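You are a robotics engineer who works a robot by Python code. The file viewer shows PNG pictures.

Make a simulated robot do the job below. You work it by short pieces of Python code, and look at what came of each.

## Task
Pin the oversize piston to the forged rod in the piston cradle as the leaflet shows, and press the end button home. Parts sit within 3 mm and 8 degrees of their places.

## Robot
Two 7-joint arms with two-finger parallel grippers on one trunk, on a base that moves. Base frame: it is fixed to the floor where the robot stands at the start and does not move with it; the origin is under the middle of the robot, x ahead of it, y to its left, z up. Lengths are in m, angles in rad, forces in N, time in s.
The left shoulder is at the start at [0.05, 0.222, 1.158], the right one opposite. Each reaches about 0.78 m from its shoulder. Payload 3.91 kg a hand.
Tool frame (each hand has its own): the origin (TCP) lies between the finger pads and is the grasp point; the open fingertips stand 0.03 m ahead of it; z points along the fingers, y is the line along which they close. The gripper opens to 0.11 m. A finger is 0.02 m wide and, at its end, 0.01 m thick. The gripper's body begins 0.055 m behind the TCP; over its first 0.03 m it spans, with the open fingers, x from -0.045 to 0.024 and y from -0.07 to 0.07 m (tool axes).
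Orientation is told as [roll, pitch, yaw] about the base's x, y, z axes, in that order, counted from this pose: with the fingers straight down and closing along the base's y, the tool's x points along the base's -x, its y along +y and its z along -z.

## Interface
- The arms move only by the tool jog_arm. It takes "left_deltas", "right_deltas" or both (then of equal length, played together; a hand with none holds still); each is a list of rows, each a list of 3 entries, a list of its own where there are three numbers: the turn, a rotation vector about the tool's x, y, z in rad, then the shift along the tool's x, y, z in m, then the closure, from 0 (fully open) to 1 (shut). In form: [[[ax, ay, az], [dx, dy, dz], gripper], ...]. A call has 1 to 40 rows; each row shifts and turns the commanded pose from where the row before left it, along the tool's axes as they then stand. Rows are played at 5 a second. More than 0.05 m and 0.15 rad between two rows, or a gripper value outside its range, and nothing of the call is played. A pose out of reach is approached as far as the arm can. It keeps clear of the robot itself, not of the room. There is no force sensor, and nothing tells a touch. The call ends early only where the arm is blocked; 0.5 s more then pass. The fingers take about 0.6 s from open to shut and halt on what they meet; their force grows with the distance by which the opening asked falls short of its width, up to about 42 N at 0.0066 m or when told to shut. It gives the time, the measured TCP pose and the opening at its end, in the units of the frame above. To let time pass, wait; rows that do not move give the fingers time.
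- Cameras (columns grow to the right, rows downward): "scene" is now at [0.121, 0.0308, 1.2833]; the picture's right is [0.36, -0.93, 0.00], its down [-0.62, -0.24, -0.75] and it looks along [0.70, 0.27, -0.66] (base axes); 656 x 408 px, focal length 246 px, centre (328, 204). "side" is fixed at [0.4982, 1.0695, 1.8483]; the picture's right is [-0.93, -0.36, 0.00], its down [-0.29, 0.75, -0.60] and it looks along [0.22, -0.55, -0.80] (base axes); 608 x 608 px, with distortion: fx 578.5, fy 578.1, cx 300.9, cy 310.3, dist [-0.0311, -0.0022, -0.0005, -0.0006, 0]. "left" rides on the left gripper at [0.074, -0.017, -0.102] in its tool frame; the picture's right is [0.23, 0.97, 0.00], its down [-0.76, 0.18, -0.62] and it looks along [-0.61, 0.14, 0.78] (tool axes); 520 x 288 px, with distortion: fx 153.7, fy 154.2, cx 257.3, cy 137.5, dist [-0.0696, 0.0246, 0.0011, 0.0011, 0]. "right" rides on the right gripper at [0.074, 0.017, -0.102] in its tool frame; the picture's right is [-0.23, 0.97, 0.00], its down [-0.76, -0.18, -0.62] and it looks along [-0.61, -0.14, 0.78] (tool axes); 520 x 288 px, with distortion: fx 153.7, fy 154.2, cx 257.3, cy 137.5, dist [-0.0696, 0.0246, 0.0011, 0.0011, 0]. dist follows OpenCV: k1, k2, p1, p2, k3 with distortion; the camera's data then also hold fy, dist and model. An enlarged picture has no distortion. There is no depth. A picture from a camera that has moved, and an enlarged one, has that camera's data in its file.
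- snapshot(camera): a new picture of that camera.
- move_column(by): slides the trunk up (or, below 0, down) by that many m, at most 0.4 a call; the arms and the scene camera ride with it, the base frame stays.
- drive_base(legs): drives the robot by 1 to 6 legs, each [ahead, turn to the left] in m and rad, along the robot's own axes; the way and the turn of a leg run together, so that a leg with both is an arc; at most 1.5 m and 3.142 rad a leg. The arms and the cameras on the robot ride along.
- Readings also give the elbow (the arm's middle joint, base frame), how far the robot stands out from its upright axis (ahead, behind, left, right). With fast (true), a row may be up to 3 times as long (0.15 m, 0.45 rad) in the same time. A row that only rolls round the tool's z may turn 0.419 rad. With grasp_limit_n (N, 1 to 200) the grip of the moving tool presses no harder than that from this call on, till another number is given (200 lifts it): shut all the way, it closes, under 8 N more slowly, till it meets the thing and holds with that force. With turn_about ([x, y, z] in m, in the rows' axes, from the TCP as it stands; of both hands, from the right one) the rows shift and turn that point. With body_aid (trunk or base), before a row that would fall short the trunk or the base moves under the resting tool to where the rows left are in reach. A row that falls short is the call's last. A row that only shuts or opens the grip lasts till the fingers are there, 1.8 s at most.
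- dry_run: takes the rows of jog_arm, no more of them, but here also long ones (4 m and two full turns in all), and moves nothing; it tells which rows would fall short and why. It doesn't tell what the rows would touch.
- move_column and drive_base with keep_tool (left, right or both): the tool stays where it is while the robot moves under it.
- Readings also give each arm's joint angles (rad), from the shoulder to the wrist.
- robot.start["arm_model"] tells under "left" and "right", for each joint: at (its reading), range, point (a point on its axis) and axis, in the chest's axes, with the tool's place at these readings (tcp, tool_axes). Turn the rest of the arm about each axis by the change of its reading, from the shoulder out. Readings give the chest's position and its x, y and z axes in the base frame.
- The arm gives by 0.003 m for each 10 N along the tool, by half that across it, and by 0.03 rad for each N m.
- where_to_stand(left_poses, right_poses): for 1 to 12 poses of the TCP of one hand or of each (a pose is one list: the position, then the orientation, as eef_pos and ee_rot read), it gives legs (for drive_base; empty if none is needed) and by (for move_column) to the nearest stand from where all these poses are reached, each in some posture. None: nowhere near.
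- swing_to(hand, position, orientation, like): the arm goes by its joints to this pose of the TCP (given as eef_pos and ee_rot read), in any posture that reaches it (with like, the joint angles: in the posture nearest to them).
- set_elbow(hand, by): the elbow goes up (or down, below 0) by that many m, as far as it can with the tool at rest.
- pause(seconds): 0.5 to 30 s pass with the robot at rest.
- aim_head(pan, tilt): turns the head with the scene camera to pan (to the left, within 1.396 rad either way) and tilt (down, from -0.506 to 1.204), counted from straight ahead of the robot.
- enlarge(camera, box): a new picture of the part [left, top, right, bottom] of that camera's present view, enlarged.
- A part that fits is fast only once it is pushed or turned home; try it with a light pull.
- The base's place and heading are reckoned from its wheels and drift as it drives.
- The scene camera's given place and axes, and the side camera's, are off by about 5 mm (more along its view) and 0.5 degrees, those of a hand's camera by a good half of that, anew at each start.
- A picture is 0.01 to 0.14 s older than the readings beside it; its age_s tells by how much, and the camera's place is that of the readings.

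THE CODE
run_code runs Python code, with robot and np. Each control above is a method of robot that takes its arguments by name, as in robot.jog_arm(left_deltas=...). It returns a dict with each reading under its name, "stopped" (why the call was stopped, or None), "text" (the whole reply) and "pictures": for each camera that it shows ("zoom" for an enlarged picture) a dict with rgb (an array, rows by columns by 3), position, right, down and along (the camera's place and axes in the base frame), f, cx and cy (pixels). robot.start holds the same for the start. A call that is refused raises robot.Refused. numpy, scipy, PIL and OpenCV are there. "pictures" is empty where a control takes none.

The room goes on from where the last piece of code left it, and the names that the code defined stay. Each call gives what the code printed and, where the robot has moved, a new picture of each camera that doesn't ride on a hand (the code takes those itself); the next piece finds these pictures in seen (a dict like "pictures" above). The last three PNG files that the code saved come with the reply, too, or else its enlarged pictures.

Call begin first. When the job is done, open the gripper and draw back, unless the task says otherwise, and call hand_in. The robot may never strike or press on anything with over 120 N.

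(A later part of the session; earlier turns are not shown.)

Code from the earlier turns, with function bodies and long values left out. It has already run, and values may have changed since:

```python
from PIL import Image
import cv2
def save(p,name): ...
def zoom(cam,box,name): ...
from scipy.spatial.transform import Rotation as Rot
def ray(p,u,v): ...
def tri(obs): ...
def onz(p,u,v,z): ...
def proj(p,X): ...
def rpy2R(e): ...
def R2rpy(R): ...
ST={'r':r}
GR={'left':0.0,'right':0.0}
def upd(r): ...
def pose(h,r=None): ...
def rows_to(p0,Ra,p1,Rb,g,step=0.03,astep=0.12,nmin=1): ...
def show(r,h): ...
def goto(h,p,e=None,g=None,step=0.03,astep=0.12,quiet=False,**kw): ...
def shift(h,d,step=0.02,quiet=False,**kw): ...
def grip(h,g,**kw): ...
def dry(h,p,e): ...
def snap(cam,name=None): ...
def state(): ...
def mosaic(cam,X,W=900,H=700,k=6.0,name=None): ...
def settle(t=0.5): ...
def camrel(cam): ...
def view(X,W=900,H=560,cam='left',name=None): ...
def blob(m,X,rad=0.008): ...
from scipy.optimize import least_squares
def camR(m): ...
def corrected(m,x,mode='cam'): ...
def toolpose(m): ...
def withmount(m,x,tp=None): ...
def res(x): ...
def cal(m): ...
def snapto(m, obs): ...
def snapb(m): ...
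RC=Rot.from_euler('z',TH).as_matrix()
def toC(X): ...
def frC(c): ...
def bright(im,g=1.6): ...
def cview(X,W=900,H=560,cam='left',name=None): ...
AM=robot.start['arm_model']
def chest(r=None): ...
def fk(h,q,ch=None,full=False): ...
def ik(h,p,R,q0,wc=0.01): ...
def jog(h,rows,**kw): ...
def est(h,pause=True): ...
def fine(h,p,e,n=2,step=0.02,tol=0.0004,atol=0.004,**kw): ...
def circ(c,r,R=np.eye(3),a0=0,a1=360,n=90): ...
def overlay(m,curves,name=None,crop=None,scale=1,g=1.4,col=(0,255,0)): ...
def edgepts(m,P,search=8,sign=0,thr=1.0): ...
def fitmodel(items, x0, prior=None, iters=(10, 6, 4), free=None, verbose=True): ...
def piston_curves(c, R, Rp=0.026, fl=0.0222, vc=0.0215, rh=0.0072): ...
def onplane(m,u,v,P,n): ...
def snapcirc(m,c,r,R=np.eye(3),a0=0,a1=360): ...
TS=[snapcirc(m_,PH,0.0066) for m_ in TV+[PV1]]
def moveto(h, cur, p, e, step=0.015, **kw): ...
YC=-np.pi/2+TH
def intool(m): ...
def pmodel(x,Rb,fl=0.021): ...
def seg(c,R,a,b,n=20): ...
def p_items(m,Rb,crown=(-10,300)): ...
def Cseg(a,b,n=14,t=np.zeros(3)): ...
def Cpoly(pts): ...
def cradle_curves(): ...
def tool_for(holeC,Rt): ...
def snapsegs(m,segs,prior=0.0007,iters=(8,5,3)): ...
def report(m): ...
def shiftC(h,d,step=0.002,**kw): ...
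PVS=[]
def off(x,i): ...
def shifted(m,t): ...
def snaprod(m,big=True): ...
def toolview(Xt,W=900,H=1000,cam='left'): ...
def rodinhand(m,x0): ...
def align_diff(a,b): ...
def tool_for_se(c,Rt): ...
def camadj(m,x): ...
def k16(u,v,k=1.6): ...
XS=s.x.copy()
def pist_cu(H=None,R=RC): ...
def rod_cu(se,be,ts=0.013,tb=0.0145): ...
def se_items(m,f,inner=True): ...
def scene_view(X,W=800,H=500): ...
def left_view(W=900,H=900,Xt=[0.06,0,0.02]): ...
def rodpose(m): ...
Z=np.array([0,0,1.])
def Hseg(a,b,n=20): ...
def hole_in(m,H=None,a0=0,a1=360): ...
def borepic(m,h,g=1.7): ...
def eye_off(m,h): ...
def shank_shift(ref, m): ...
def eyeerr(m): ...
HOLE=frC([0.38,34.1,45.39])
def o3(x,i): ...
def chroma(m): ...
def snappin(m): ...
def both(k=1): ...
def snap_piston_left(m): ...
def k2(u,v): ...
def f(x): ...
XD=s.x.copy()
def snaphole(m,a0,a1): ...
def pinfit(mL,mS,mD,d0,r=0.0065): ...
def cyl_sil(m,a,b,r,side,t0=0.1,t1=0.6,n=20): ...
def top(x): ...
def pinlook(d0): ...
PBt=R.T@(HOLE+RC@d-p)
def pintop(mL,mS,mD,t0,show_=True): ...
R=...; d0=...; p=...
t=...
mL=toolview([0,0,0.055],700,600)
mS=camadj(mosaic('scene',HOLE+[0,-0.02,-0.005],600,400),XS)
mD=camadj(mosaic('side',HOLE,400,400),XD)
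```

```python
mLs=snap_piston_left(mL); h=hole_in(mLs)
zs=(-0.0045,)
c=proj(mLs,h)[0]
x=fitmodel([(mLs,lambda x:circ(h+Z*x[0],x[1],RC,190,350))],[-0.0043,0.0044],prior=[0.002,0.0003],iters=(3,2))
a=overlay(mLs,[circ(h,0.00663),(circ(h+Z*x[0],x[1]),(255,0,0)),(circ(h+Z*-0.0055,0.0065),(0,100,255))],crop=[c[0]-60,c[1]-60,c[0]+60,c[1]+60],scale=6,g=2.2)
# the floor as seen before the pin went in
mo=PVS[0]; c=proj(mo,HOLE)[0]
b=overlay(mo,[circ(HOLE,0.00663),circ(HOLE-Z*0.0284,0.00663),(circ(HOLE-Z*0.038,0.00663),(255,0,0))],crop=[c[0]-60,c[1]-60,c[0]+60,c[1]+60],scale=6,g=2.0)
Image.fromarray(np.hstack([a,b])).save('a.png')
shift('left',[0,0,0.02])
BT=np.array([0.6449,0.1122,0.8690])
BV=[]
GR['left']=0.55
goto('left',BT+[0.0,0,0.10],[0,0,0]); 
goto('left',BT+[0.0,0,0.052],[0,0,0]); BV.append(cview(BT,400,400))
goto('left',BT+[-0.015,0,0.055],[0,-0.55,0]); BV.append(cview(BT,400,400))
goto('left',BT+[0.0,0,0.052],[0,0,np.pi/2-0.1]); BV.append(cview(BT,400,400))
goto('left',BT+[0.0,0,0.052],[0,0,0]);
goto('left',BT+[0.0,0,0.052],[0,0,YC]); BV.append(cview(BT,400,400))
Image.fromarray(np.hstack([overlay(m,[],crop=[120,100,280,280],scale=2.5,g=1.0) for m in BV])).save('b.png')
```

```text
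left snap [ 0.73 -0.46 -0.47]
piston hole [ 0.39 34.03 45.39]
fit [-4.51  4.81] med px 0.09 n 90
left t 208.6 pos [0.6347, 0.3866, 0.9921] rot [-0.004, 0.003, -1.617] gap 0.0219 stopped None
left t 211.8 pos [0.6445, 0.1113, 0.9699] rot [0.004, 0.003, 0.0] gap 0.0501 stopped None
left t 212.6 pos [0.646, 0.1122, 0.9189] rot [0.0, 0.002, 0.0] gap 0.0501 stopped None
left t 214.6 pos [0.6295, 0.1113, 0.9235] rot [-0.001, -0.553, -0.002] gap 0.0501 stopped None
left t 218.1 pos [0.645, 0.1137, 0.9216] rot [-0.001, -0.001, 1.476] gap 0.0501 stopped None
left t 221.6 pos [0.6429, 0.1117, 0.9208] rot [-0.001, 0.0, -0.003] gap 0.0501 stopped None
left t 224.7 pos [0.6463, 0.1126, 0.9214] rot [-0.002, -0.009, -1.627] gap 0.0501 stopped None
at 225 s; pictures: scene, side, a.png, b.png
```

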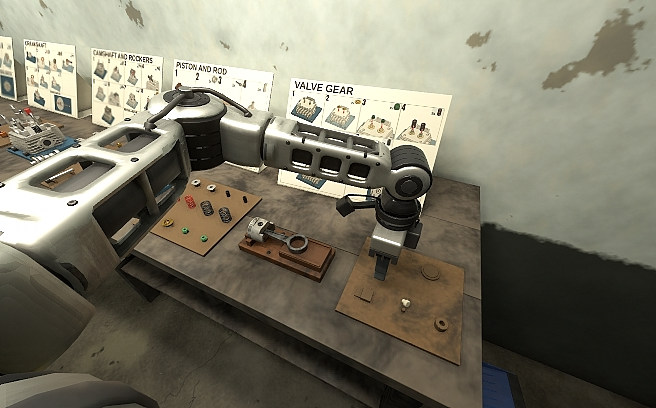

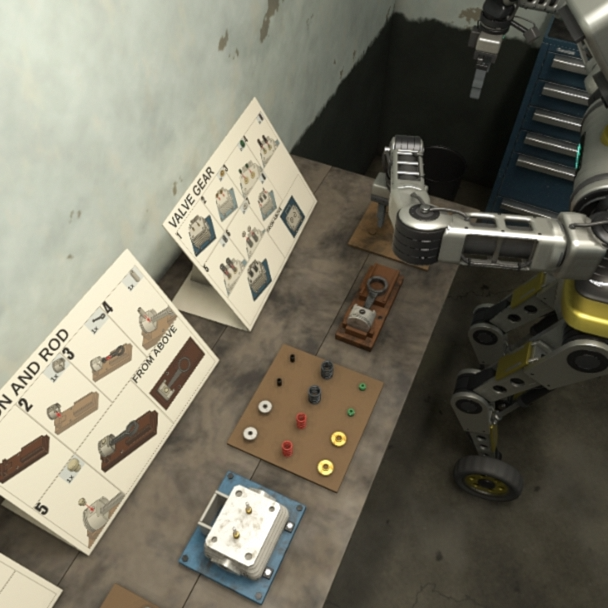

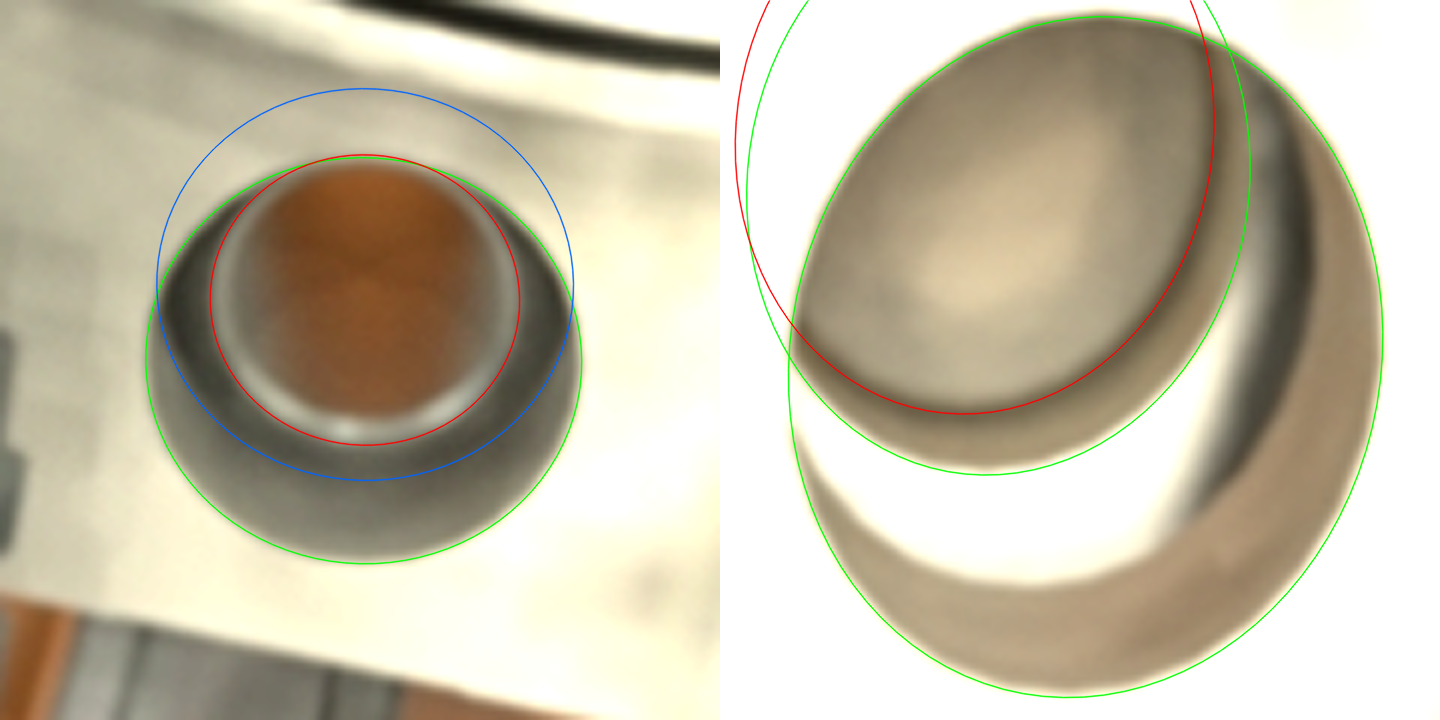

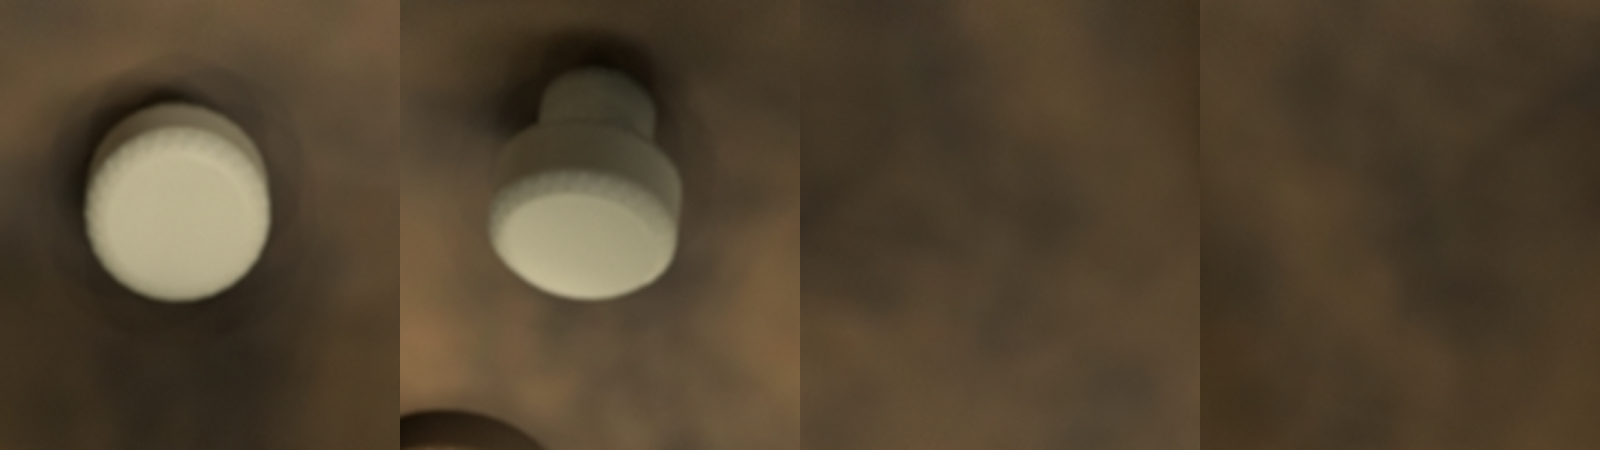

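```python
r=settle(); print(r['text'])
for m in BV: print(m['tcp'][0],R2rpy(m['tcp'][1]),m['position'])
sc2=r['pictures']['scene'] if 'scene' in r['pictures'] else snap('scene')
print({k:v for k,v in sc2.items() if k!='rgb'}); print({k:mS[k] for k in('position','along')},XS)
m=mosaic('scene',[0.61,0.07,0.86],900,700); overlay(m,[],'a.png',g=1.5)
m2=snap('left'); Image.fromarray(cv2.resize(m2['rgb'],None,fx=2,fy=2)).save('b.png')
m3=mosaic('scene',frC([0,-15,25]),800,500); overlay(camadj(m3,XS),cradle_curves()+pist_cu(),'c.png',g=1.5,scale=1.4)
```

```text
time: 225.7
left_eef_pos: [0.6462, 0.1128, 0.9212]
left_ee_rot: [-0.002, -0.008, -1.623]
left_finger_gap: 0.0501
left_joint angles: [1.571, 0.326, -1.765, 1.651, 1.56, -1.37, -0.309]
left_elbow: [0.5538, 0.3827, 1.1669]
right_eef_pos: [0.5596, -0.2197, 1.1186]
right_ee_rot: [0.004, 0.0, 0.003]
right_finger_gap: 0.1104
right_joint angles: [1.925, 1.274, -1.454, 2.096, -1.236, 1.902, -2.248]
right_elbow: [0.3778, -0.4208, 1.2072]
trunk travel left (down, up): [-0.412, 0.071]
robot x, y, heading: [0.222, 0.0825, 0.01]
stands out: [0.483, 0.293, 0.359, 0.565]
chest position: [0.2208, 0.0793, 1.1692]
chest axes: [[0.9999, 0.0121, 0.0], [-0.0121, 0.9999, 0.0], [0.0, 0.0, 1.0]]
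head pan, tilt: [0.363, 0.724]
[0.6458 0.1121 0.9193] [-0.002  0.002 -0.001] [0.5746 0.0959 1.0208]
[0.6291 0.111  0.9236] [ 0.001 -0.555 -0.002] [0.5154 0.0956 0.9725]
[0.6453 0.1141 0.9217] [-0.002 -0.003  1.473] [0.6542 0.041  1.0235]
[0.6463 0.1128 0.9213] [-0.002 -0.008 -1.623] [0.6344 0.186  1.0213]
{'position': array([0.3425, 0.1122, 1.2949]), 'right': array([ 0.3667, -0.9303,  0.    ]), 'down': array([-0.6159, -0.2428, -0.7495]), 'along': array([ 0.6973,  0.2749, -0.662 ]), 'f': 245.5, 'cx': 328.0, 'cy': 204.0, 'age_s': 0.037}
{'position': array([0.3405, 0.1098, 1.2902]), 'along': array([ 0.6989,  0.2772, -0.6593])} [-0.002  -0.0024  0.0083  0.003  -0.0026  0.0005]
at 226 s; pictures: scene, side, a.png, b.png, c.png
```

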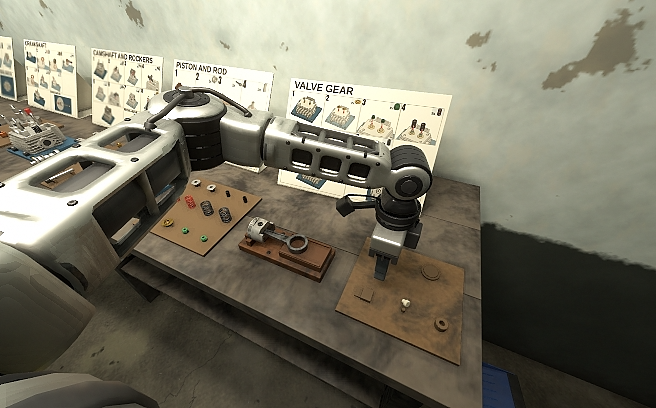

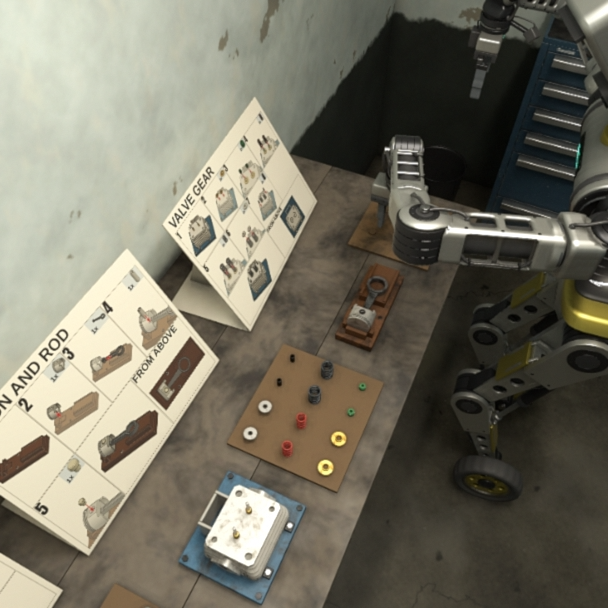

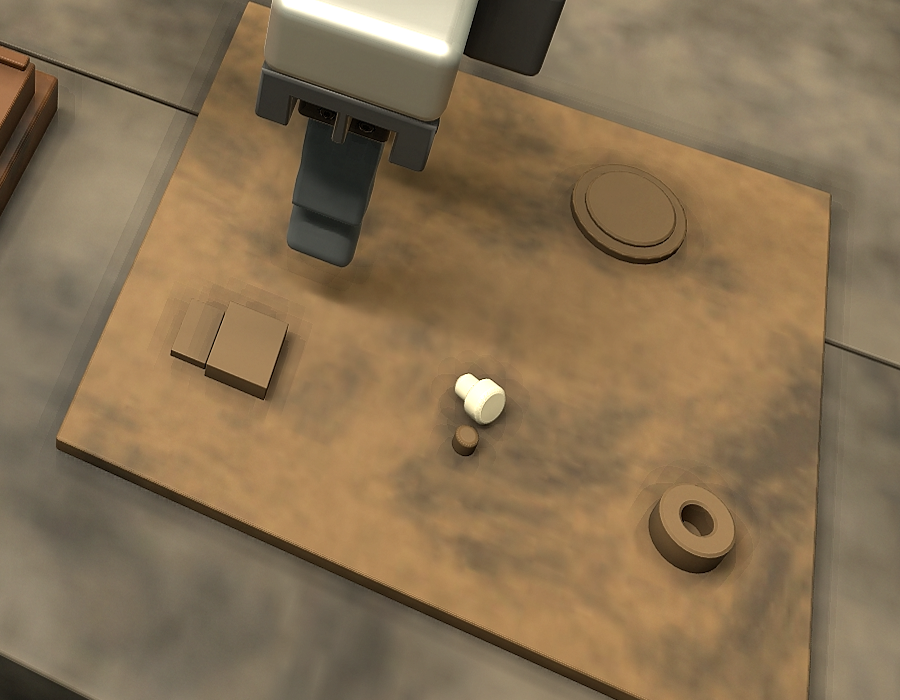

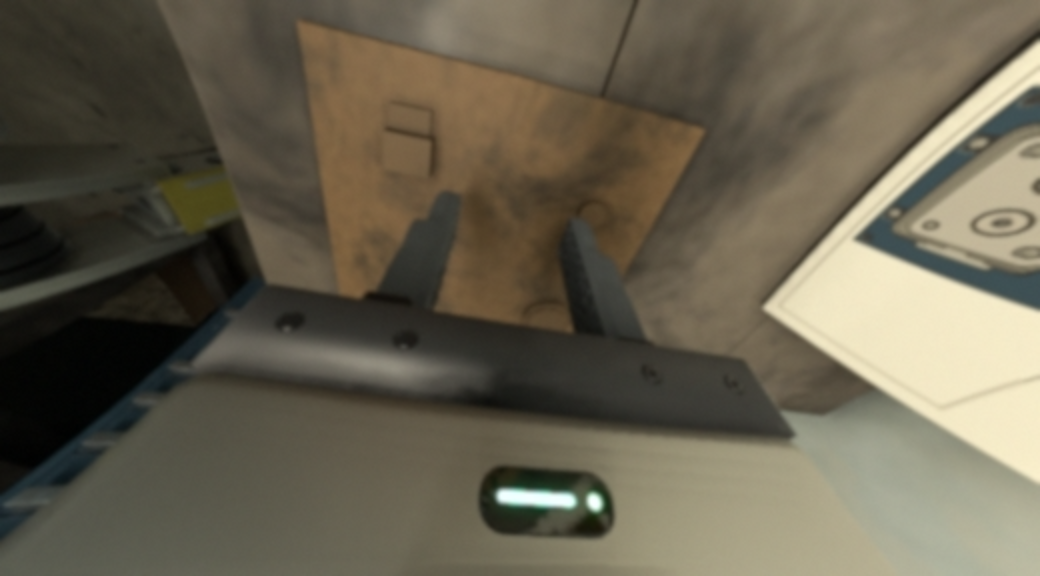

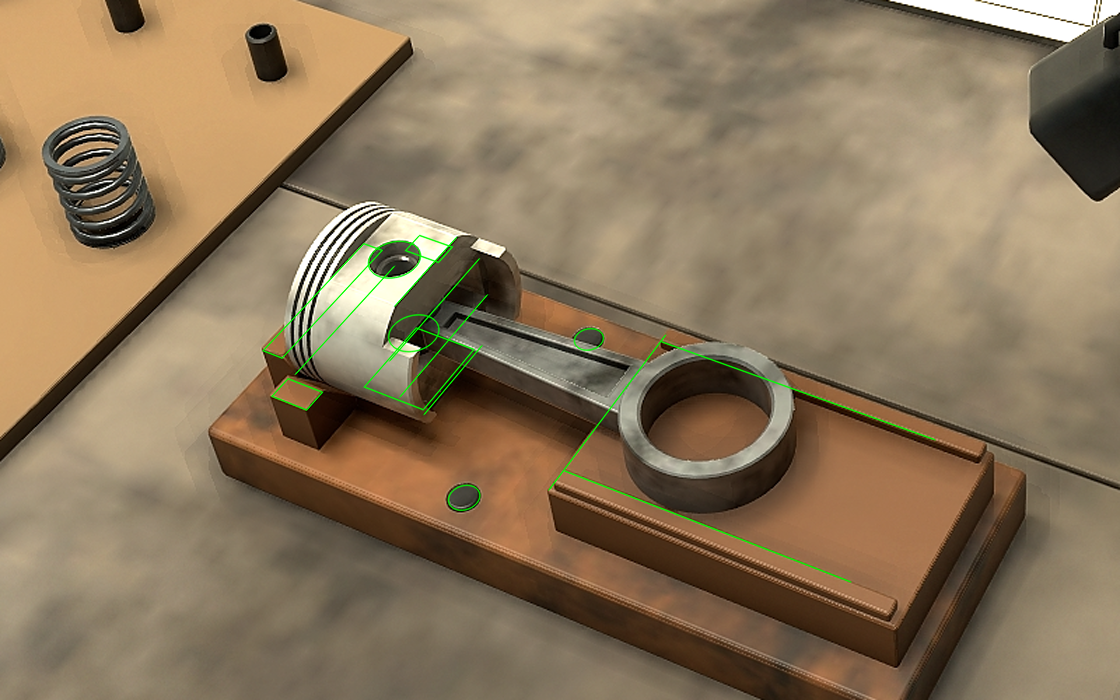

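```python
r=settle(); show(r,'left')
mS=camadj(mosaic('scene',[0.595,0.05,0.86],600,450),XS)
c=proj(mS,[0.595,0.05,0.86])[0]
B0_=onz(camadj(m,XS),484,401,0.863); print('head approx',B0_,'peg',onz(camadj(m,XS),465,437,0.863))
shift('left',[0,0,0.045],step=0.012)
goto('left',[B0_[0]+0.012,B0_[1]-0.03,0.965],[0,0,YC],step=0.02)
LB=[cview(B0_,600,600)]
Image.fromarray(np.hstack([overlay(LB[0],[],crop=[150,150,450,450],scale=2.5,g=1.1),overlay(mS,[],crop=[200,110,400,310],scale=3.75,g=1.1)])).save('a.png')
```

```text
left t 226.2 pos [0.6463, 0.1128, 0.9213] rot [-0.002, -0.008, -1.623] gap 0.0501 stopped None
head approx [0.5996 0.056  0.863 ] peg [0.5859 0.0598 0.863 ]
left t 227.3 pos [0.6463, 0.1125, 0.9662] rot [-0.002, -0.008, -1.623] gap 0.0501 stopped None
left t 228.8 pos [0.6105, 0.0248, 0.9641] rot [0.001, 0.004, -1.624] gap 0.0501 stopped None
at 229 s; pictures: scene, side, a.png
```

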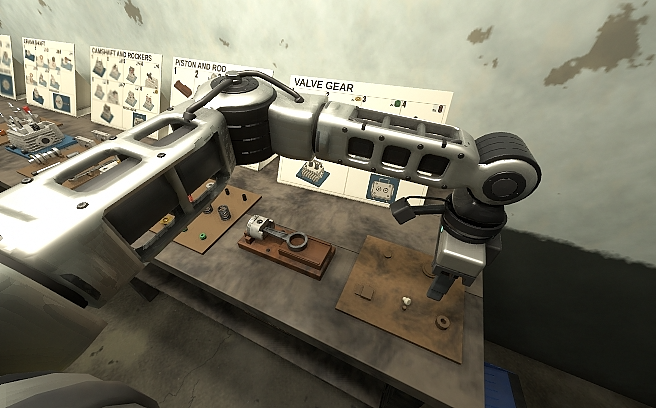

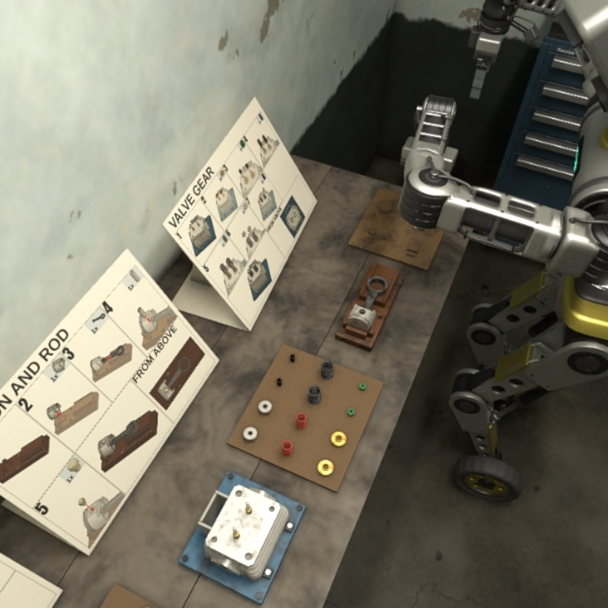

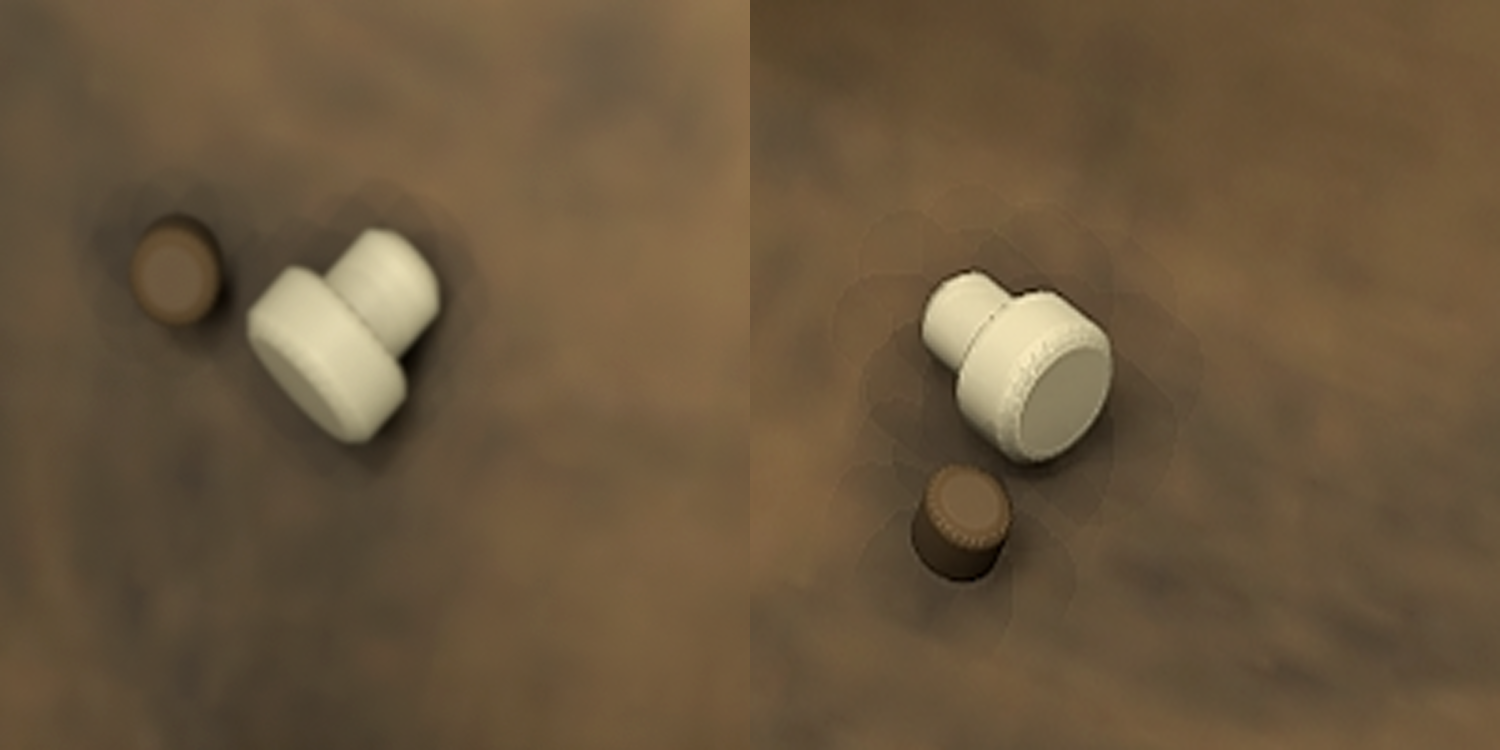

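```python
goto('left',[B0_[0]+0.005,B0_[1]+0.0,0.965],[0,0,0],step=0.02,astep=0.08)
LB.append(cview(B0_,600,600))
RNG=np.array([0.5831,-0.0062,0.8679])
LB.append(cview((B0_+RNG)/2,800,600))
def btn_contour(m,X,rad=0.016):
    c=proj(m,X)[0]; w=int(m['f']*rad/((np.array(X)-m['position'])@m['along']))
    im=cv2.GaussianBlur(m['rgb'].astype(np.float32),(0,0),0.7); x0,y0=max(int(c[0])-w,0),max(int(c[1])-w,0)
    sub=im[y0:int(c[1])+w,x0:int(c[0])+w]; g=sub[...,1]/(sub[...,0]+2)
    g=cv2.resize(g,None,fx=3,fy=3,interpolation=cv2.INTER_LINEAR); lum=cv2.resize(sub[...,1],None,fx=3,fy=3)
    mask=((g>0.915)&(lum>28)).astype(np.uint8)
    cs,_=cv2.findContours(mask,cv2.RETR_EXTERNAL,cv2.CHAIN_APPROX_NONE); k=max(cs,key=cv2.contourArea)[::6,0,:].astype(float)
    return (k+0.5)/3-0.5+[x0,y0]
def frame_from(a):
    a=a/np.linalg.norm(a); e=np.cross(a,[0.3,0.5,0.81]); e/=np.linalg.norm(e); return np.stack([e,np.cross(a,e),a],1)
def btn_hulls(m,top,a,S):
    # top: centre of head's flat, a: unit axis head->stem, S: rh, th, rs, L, ct, cs
    rh,th,rs,L,ct,cs=S; R=frame_from(a); a=R[:,2]
    H_=np.vstack([circ(top+a*z,r_,R,n=49) for z,r_ in((0,rh-ct),(ct,rh),(th-0.0005,rh),(th,rh-0.0005))])
    S_=np.vstack([circ(top+a*z,r_,R,n=49) for z,r_ in((th-0.001,rs),(L-cs,rs),(L,rs-cs))])
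    out=[]
    for P in (H_,S_):
        q=proj(m,P); idx=cv2.convexHull(q.astype(np.float32),returnPoints=False).ravel(); out.append((q[idx],P[idx]))
    return out
def sdist(q,pts):
    e=np.roll(q,-1,0)-q; ln=np.linalg.norm(e,axis=1); ok=ln>1e-6; n=np.stack([e[:,1],-e[:,0]],1)[ok]/ln[ok,None]; qq=q[ok]
    if ((qq.mean(0)-qq)*n).sum(1).mean()>0: n=-n
    return (pts@n.T-(qq*n).sum(1)).max(1)
def btn_res(m,k,top,a,S):
    return np.min([sdist(q,k) for q,_ in btn_hulls(m,top,a,S)],axis=0)
def btn_curves(m,top,a,S): return [np.vstack([P,P[:1]]) for _,P in btn_hulls(m,top,a,S)]
def adir(az,el): return np.array([np.cos(az)*np.cos(el),np.sin(az)*np.cos(el),np.sin(el)])
LV=[LB[0],LB[1],mS]; KL=[btn_contour(v,B0_) for v in LV]; UV=BV[:2]; KU=[btn_contour(v,BT-[0,0,0.005]) for v in UV]
def f(x):
    S=x[8:14]; out=[]
    for i,(v,k) in enumerate(zip(LV,KL)): out.append(btn_res(v,k,x[:3]+x[14+3*i:17+3*i],adir(x[3]*100,x[4]*100),S))
    for i,(v,k) in enumerate(zip(UV,KU)): out.append(btn_res(v,k,x[5:8]+x[23+3*i:26+3*i],-Z,S))
    return np.r_[np.concatenate(out),x[14:]/0.0002,(x[12:14]-0.001)/0.0002]
x0=np.r_[B0_+[-0.001,-0.001,0],0.0095,-0.001,BT,0.0064,0.006,0.004,0.013,0.001,0.001,np.zeros(15)]
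s=least_squares(f,x0,loss='soft_l1',x_scale=0.001,diff_step=None); x=s.x; print(np.round(x*1000,2),np.median(np.abs(s.fun)))
SB=x[8:14].copy(); BTOP=x[:3].copy(); BAZ,BEL=x[3]*100,x[4]*100; print('az,el deg',np.degrees([BAZ,BEL]))
ims=[]
for i,v in enumerate(LV):
    c=proj(v,B0_)[0]; w=v['f']*0.018/((B0_-v['position'])@v['along']); ims.append(cv2.resize(overlay(v,btn_curves(v,BTOP+x[14+3*i:17+3*i],adir(BAZ,BEL),SB),crop=[c[0]-w,c[1]-w,c[0]+w,c[1]+w],scale=200/w,g=1.1),(400,400)))
v=UV[1]; ims.append(overlay(v,btn_curves(v,x[5:8]+x[26:29],-Z,SB),crop=[120,100,280,260],scale=2.5,g=1.3))
Image.fromarray(np.hstack(ims)).save('a.png'); overlay(LB[2],[],'b.png',scale=1.5)
```

```text
left t 233.8 pos [0.6057, 0.0578, 0.9635] rot [0.002, 0.0, 0.006] gap 0.0501 stopped None
[597.26  54.46 867.59  10.07   1.89 648.67 112.49 865.39   6.38   2.98
   3.71  10.06   0.36   1.1    0.03  -0.01   0.16   0.29  -0.69   0.02
  -1.1    1.44  -0.22  -1.64  -0.14  -0.09   2.96   0.14   0.09] 1.0816379103739564
az,el deg [57.707  10.8094]
at 235 s; pictures: scene, side, a.png, b.png
```

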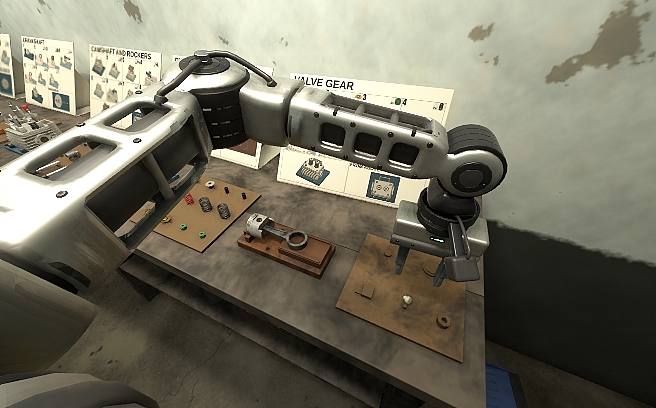

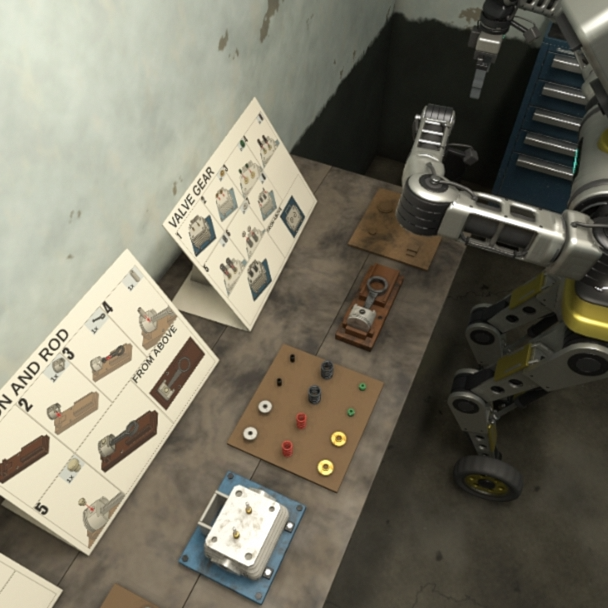

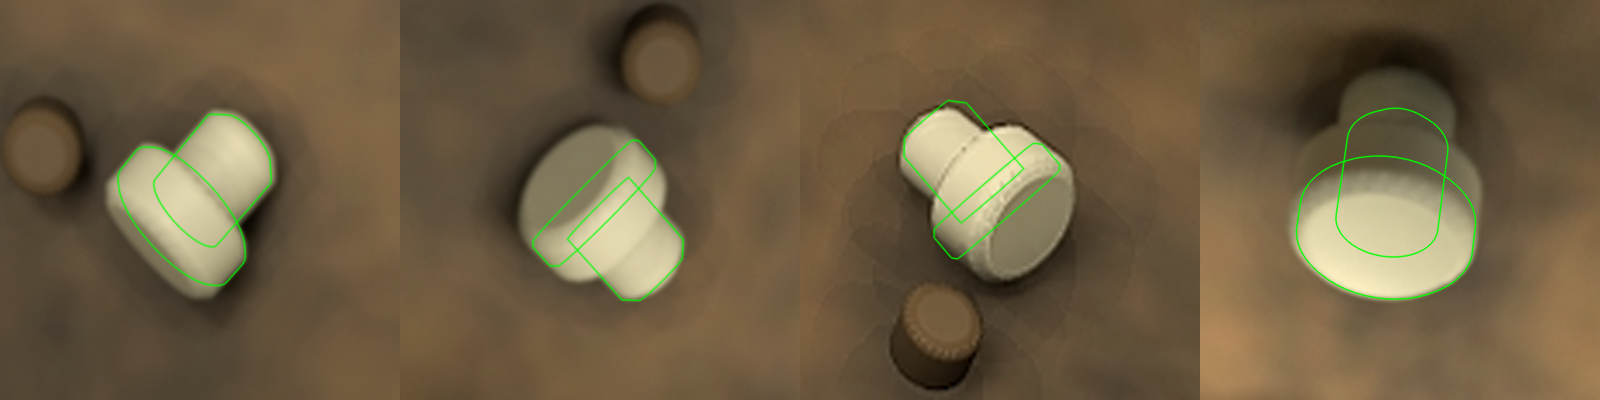

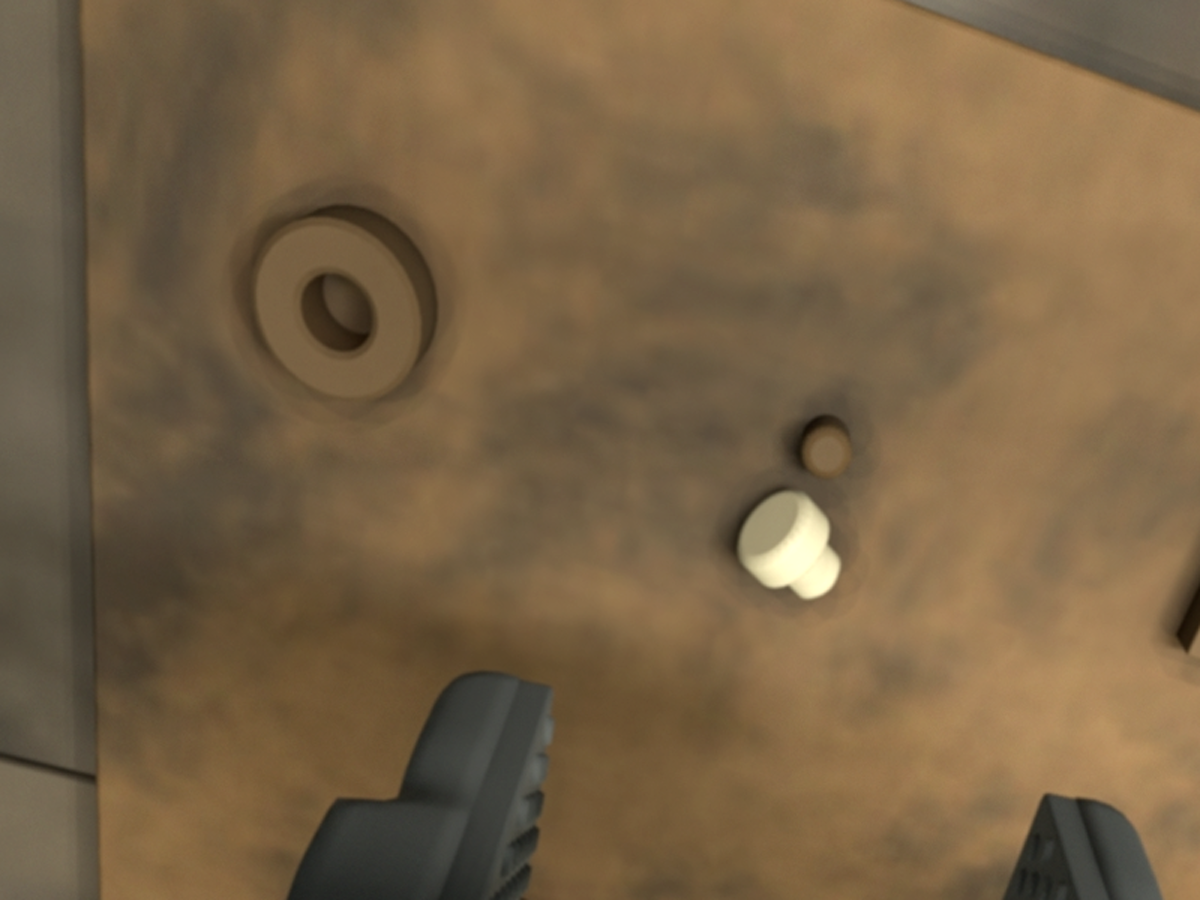

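```python
ims=[];ims2=[]
for v,k,X in zip(LV+UV,KL+KU,[B0_]*3+[BT-[0,0,0.005]]*2):
    c=proj(v,X)[0]; w=int(v['f']*0.018/((X-v['position'])@v['along'])); x0_,y0_=int(c[0])-w,int(c[1])-w
    sub=v['rgb'][y0_:y0_+2*w,x0_:x0_+2*w]; sc=320/(2*w); im=np.ascontiguousarray(cv2.resize(sub,(320,320)))
    for q in k: cv2.circle(im,tuple(int(t_) for t_ in ((q-[x0_,y0_]+0.5)*sc)),1,(0,255,0),-1)
    ims.append(im); s_=sub.astype(float); g=s_[...,1]/(s_[...,0]+0.5)
    ims2.append(cv2.resize(np.dstack([np.clip((g-0.7)*800,0,255)]*3).astype(np.uint8),(320,320)))
Image.fromarray(np.vstack([np.hstack(ims),np.hstack(ims2)])).save('a.png')
```

```text
at 235 s; pictures: a.png
```

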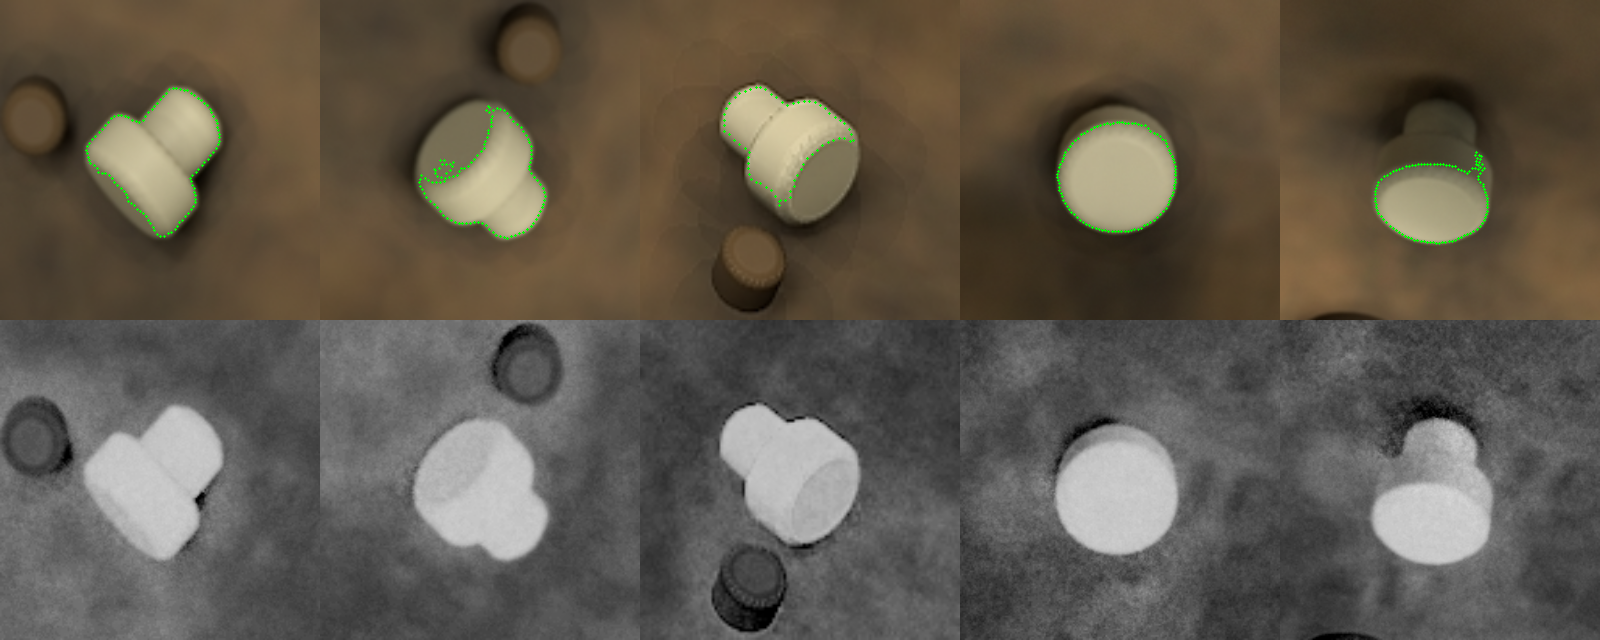

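```python
def btn_contour(m,X,rad=0.016,thr=0.895):
    c=proj(m,X)[0]; w=int(m['f']*rad/((np.array(X)-m['position'])@m['along']))
    im=cv2.GaussianBlur(m['rgb'].astype(np.float32),(0,0),0.6); x0,y0=max(int(c[0])-w,0),max(int(c[1])-w,0)
    sub=im[y0:int(c[1])+w,x0:int(c[0])+w]; g=sub[...,1]/(sub[...,0]+0.5)
    g=cv2.resize(g,None,fx=3,fy=3,interpolation=cv2.INTER_LINEAR)
    mask=(g>thr).astype(np.uint8); mask=cv2.morphologyEx(mask,cv2.MORPH_OPEN,np.ones((5,5),np.uint8))
    cs,_=cv2.findContours(mask,cv2.RETR_EXTERNAL,cv2.CHAIN_APPROX_NONE); k=max(cs,key=cv2.contourArea)[::6,0,:].astype(float)
    return (k+0.5)/3-0.5+[x0,y0]
KL=[btn_contour(v,B0_) for v in LV]; KU=[btn_contour(v,BT-[0,0,0.005],thr=0.875) for v in UV]
x0=np.r_[B0_+[-0.001,-0.001,0.001],0.0100,-0.003,BT,0.0064,0.006,0.004,0.013,0.001,0.001,np.zeros(15)]
s=least_squares(f,x0,loss='soft_l1',x_scale=0.001); x=s.x; print(np.round(x*1000,2),np.median(np.abs(s.fun)))
SB=x[8:14].copy(); BTOP=x[:3].copy(); BAZ,BEL=x[3]*100,x[4]*100; print('az,el deg',np.degrees([BAZ,BEL])); xbt=x.copy()
ims=[]
for i,v in enumerate(LV):
    c=proj(v,B0_)[0]; w=v['f']*0.018/((B0_-v['position'])@v['along']); ims.append(cv2.resize(overlay(v,btn_curves(v,BTOP+x[14+3*i:17+3*i],adir(BAZ,BEL),SB),crop=[c[0]-w,c[1]-w,c[0]+w,c[1]+w],scale=200/w,g=1.1),(400,400)))
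v=UV[1]; ims.append(overlay(v,btn_curves(v,x[5:8]+x[26:29],-Z,SB),crop=[120,100,280,260],scale=2.5,g=1.6))
Image.fromarray(np.hstack(ims)).save('a.png')
LVs=[shifted(v,x[14+3*i:17+3*i]) for i,v in enumerate(LV)]
def pk(i,u,v_):
    v=LV[i]; c=proj(v,B0_)[0]; w=v['f']*0.018/((B0_-v['position'])@v['along']); return (LVs[i],int(c[0]-w)+u*w/200,int(c[1]-w)+v_*w/200)
PEG=tri([pk(0,40,152),pk(1,262,66),pk(2,141,319)]); print('peg top',PEG)
L2=shifted(LB[2],x[17:20])
xg=fitmodel([(v,lambda x:circ(x[:3],x[3])) for v in (L2,TS[0],TS[1],TS[2])],[*RNG,0.0046],iters=(8,5,3))
fitmodel([(L2,lambda x:circ(xg[:3]-Z*0.0005,x[0]))],[0.0105],iters=(6,3))
overlay(L2,[circ(xg[:3],xg[3]),circ(xg[:3],0.0105),circ(xg[:3]-Z*0.011,0.011),circ(PEG[0],0.003)],'b.png',crop=[130,100,600,420],scale=2.5)
```

```text
[596.05  53.33 869.54   8.92  -4.54 644.15 111.73 871.6    6.42   5.09
   3.87  12.25   0.66   0.75  -0.01  -0.02   0.09   0.6   -0.41   0.14
  -0.37   1.33  -0.75  -0.09   0.     0.14   0.09  -0.    -0.14] 0.4699075443717078
az,el deg [ 51.0846 -25.9903]
peg top (array([0.5853, 0.0584, 0.8675]), [9.764033328947734e-05, 0.00011186952742366134, 9.135547382619407e-05])
fit [583.06  -6.47 867.75   4.51] med px 0.51 n 360
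fit [10.32] med px 0.94 n 90
at 235 s; pictures: a.png, b.png
```

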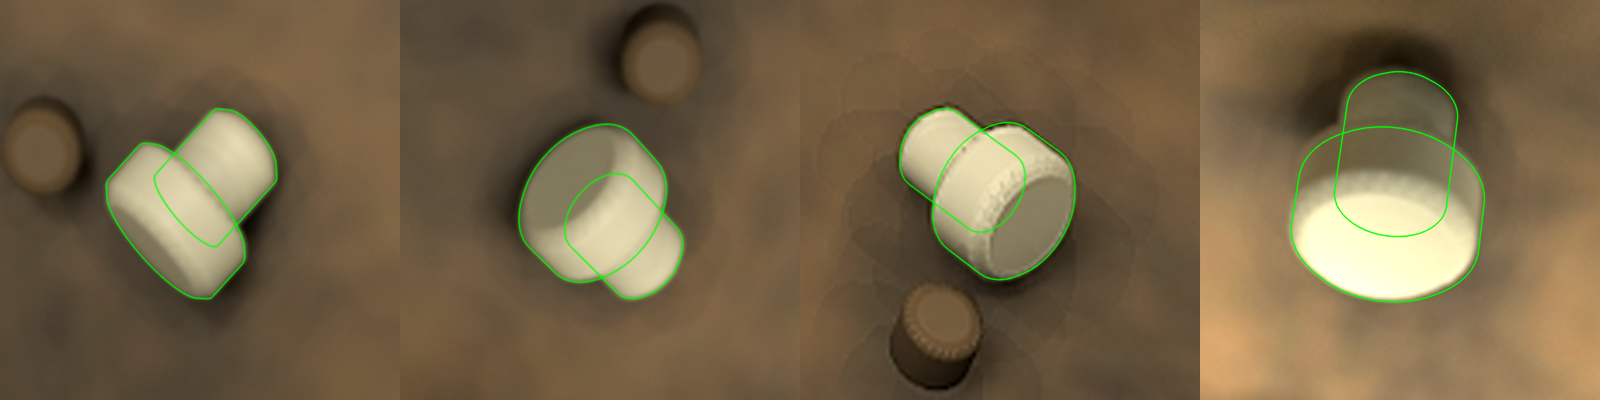

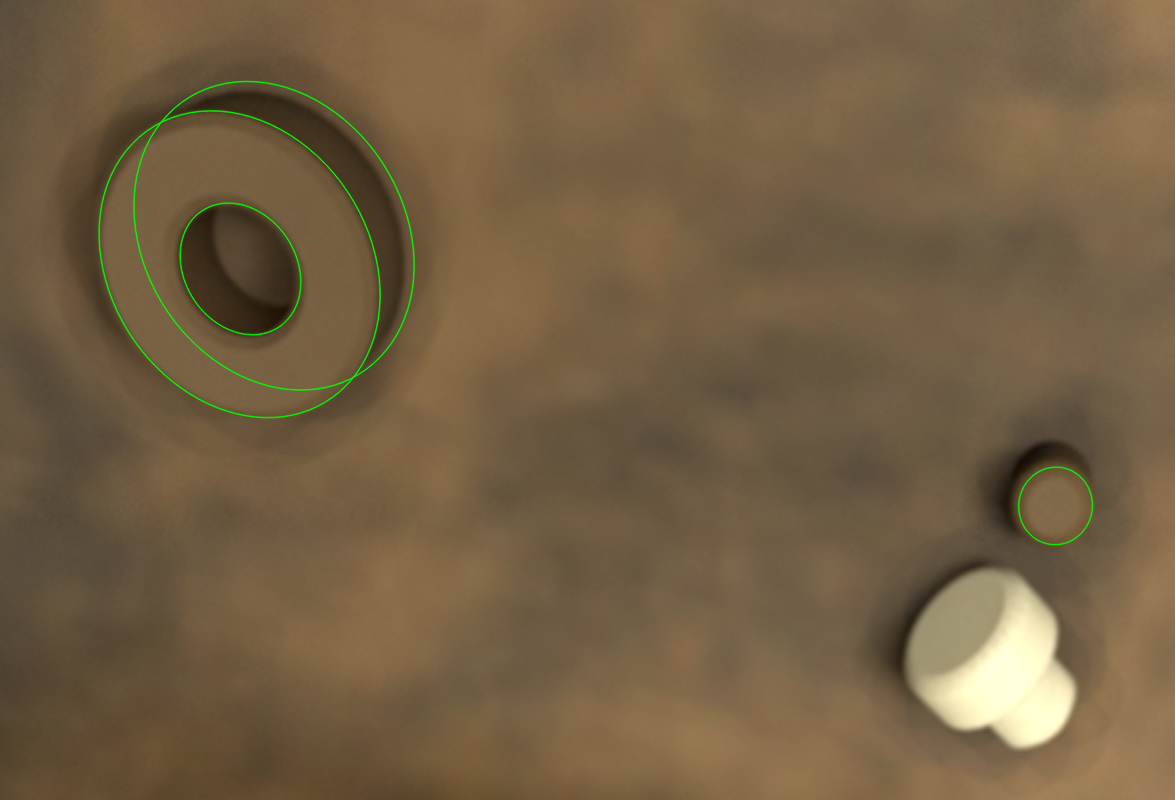

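```python
RING=xg[:3].copy()
def Rtilt(az,tilt):
    # fingers point along azimuth az, tilted from straight down by tilt; camera side (+x) is up/outward
    d=np.array([np.cos(az),np.sin(az),0]); z=d*np.sin(tilt)-Z*np.cos(tilt); x_=d*np.cos(tilt)+Z*np.sin(tilt)
    return np.stack([x_,np.cross(z,x_),z],1)
def path_ik(h,q,poses):
    out=[]
    for p,R in poses:
        rg=np.array(AM[h]['range']); mid=rg.mean(1); half=(rg[:,1]-rg[:,0])/2; qp=q.copy()
        def f(qq):
            pp,RR=fk(h,qq); return np.r_[(pp-p)*10,Rot.from_matrix(RR@R.T).as_rotvec()*2,0.01*((qq-mid)/half)**3,0.03*(qq-qp)]
        s=least_squares(f,np.clip(q,rg[:,0]+1e-3,rg[:,1]-1e-3),bounds=(rg[:,0],rg[:,1])); q=s.x
        out.append((q,np.linalg.norm(s.fun[:6]),fk(h,q,full=True)[2][3]))
    return out
qL=np.array(ST['r']['left_joint angles']); qR=np.array(ST['r']['right_joint angles']); print(qL,qR)
for h,q0,azs in (('left',qL,(-60,-90,0,30)),('right',qR,(90,60,30))):
  for az in azs:
    az_=np.radians(az); yaw=(az_-np.pi) if h=='left' else (az_+np.pi)
    if h=='right' and yaw>np.pi*1.5: pass
    P=[(np.array([0.62,0.04,0.98]),rpy2R([0,0,y_])) for y_ in np.linspace(0,yaw,12)]
    P+=[(RING+[0,0,0.1]-Rtilt(az_,t_)@[0,0,0.025],Rtilt(az_,t_)) for t_ in np.radians(np.linspace(0,64,9))]
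    P+=[(RING+[0,0,0.005]-Rtilt(az_,1.117)@[-0.009,0,0.025],Rtilt(az_,1.117))]
    o=path_ik(h,q0,P); print(h,az,'maxerr',round(max(e for _,e,_ in o),3))
    for i in (11,12,16,20,21): print('   ',np.round(o[i][0],2),round(o[i][1],3),'elbow',np.round(o[i][2],2))
```

```text
[ 1.698  0.176 -1.719  1.695  1.681 -1.435  1.494] [ 1.88   1.255 -1.36   2.073 -1.222  1.955 -2.234]
left -60 maxerr 0.0
    [ 1.65  0.12 -1.62  1.6   1.65 -1.53 -2.73] 0.0 elbow [0.57 0.32 1.18]
    [ 1.68 -0.02 -1.6   1.58  1.68 -1.54 -2.61] 0.0 elbow [0.57 0.28 1.19]
    [ 1.57  0.31 -1.6   2.08  1.17 -1.13 -2.34] 0.0 elbow [0.56 0.38 1.16]
    [ 1.17  0.57 -1.59  2.3   0.3  -0.82 -2.13] 0.0 elbow [0.51 0.45 1.05]
    [ 0.94  0.55 -1.65  2.13  0.04 -0.67 -2.13] 0.0 elbow [0.48 0.44 1.  ]
left -90 maxerr 0.362
    [ 1.68  0.13 -1.65  1.73  1.57 -1.5  -3.  ] 0.362 elbow [0.57 0.33 1.19]
    [ 1.61 -0.01 -1.53  1.65  1.57 -1.61 -3.  ] 0.181 elbow [0.57 0.28 1.17]
    [ 1.77  0.34 -1.81  1.98  1.57 -0.79 -3.  ] 0.167 elbow [0.55 0.39 1.21]
    [ 1.94  0.38 -2.34  2.01  1.23  0.27 -2.78] 0.001 elbow [0.54 0.4  1.25]
    [ 1.62  0.39 -2.28  1.86  1.16  0.23 -2.94] 0.001 elbow [0.55 0.4  1.16]
left 0 maxerr 0.0
    [ 1.66  0.12 -1.63  1.6   1.66 -1.52 -1.69] 0.0 elbow [0.57 0.32 1.18]
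    [ 1.69 -0.02 -1.61  1.58  1.69 -1.53 -1.56] 0.0 elbow [0.57 0.28 1.19]
    [ 1.84 -0.1  -1.77  1.92  1.24 -1.51 -1.09] 0.0 elbow [0.56 0.26 1.23]
    [ 1.88 -0.38 -2.02  2.02  0.85 -1.8  -0.66] 0.0 elbow [0.53 0.18 1.23]
    [ 1.57 -0.4  -2.22  1.87  0.61 -1.82 -0.66] 0.0 elbow [0.54 0.18 1.15]
left 30 maxerr 0.312
    [ 1.67  0.12 -1.64  1.6   1.67 -1.51 -1.16] 0.0 elbow [0.57 0.32 1.19]
    [ 1.7  -0.02 -1.62  1.58  1.7  -1.52 -1.04] 0.0 elbow [0.57 0.28 1.19]
    [ 1.89 -0.28 -1.81  1.66  1.48 -1.65 -0.72] 0.0 elbow [0.54 0.21 1.24]
    [ 1.73 -0.4  -1.9   1.72  1.07 -2.01 -0.61] 0.312 elbow [0.54 0.17 1.19]
    [ 1.39 -0.4  -2.04  1.57  0.77 -2.01 -0.64] 0.294 elbow [0.53 0.17 1.1 ]
right 90 maxerr 2.711
    [ 2.97 -0.4  -2.41  2.21 -2.86 -0.29 -3.  ] 2.605 elbow [ 0.34 -0.01  1.42]
    [ 2.97 -0.4  -2.37  2.4  -2.86 -0.11 -3.  ] 2.586 elbow [ 0.33 -0.01  1.42]
    [ 2.97 -0.4  -2.36  2.51 -2.86  0.37 -3.  ] 2.472 elbow [ 0.33 -0.01  1.42]
    [ 2.84 -0.4  -2.43  2.51 -2.86  0.77 -3.  ] 2.577 elbow [ 0.37 -0.01  1.41]
    [ 2.44 -0.4  -2.57  2.51 -2.86  1.08 -3.  ] 2.711 elbow [ 0.46 -0.01  1.35]
right 60 maxerr 1.81
    [ 2.85 -0.4  -2.57  2.08 -2.86 -0.45 -3.  ] 1.701 elbow [ 0.37 -0.01  1.41]
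    [ 2.97 -0.4  -2.52  2.27 -2.86 -0.36 -3.  ] 1.691 elbow [ 0.34 -0.01  1.42]
    [ 2.97 -0.4  -2.46  2.51 -2.86  0.33 -3.  ] 1.527 elbow [ 0.34 -0.01  1.42]
    [ 2.65 -0.4  -2.57  2.51 -2.86  0.97 -3.  ] 1.658 elbow [ 0.42 -0.01  1.39]
    [ 2.43 -0.4  -2.57  2.51 -2.86  1.08 -3.  ] 1.81 elbow [ 0.46 -0.01  1.35]
right 30 maxerr 1.087
    [ 2.85 -0.4  -2.57  2.12 -2.86 -0.39 -3.  ] 0.959 elbow [ 0.37 -0.01  1.41]
    [ 2.97 -0.4  -2.57  2.26 -2.86 -0.39 -3.  ] 0.909 elbow [ 0.34 -0.01  1.42]
    [ 2.93 -0.4  -2.57  2.51 -2.86  0.31 -3.  ] 0.599 elbow [ 0.35 -0.01  1.42]
    [ 2.67 -0.4  -2.57  2.51 -2.83  0.92 -3.  ] 0.901 elbow [ 0.41 -0.01  1.39]
    [ 2.22 -0.4  -2.57  2.51 -2.68  1.39 -3.  ] 1.087 elbow [ 0.5  -0.01  1.31]
at 235 s; pictures: none, as the robot has not moved
```

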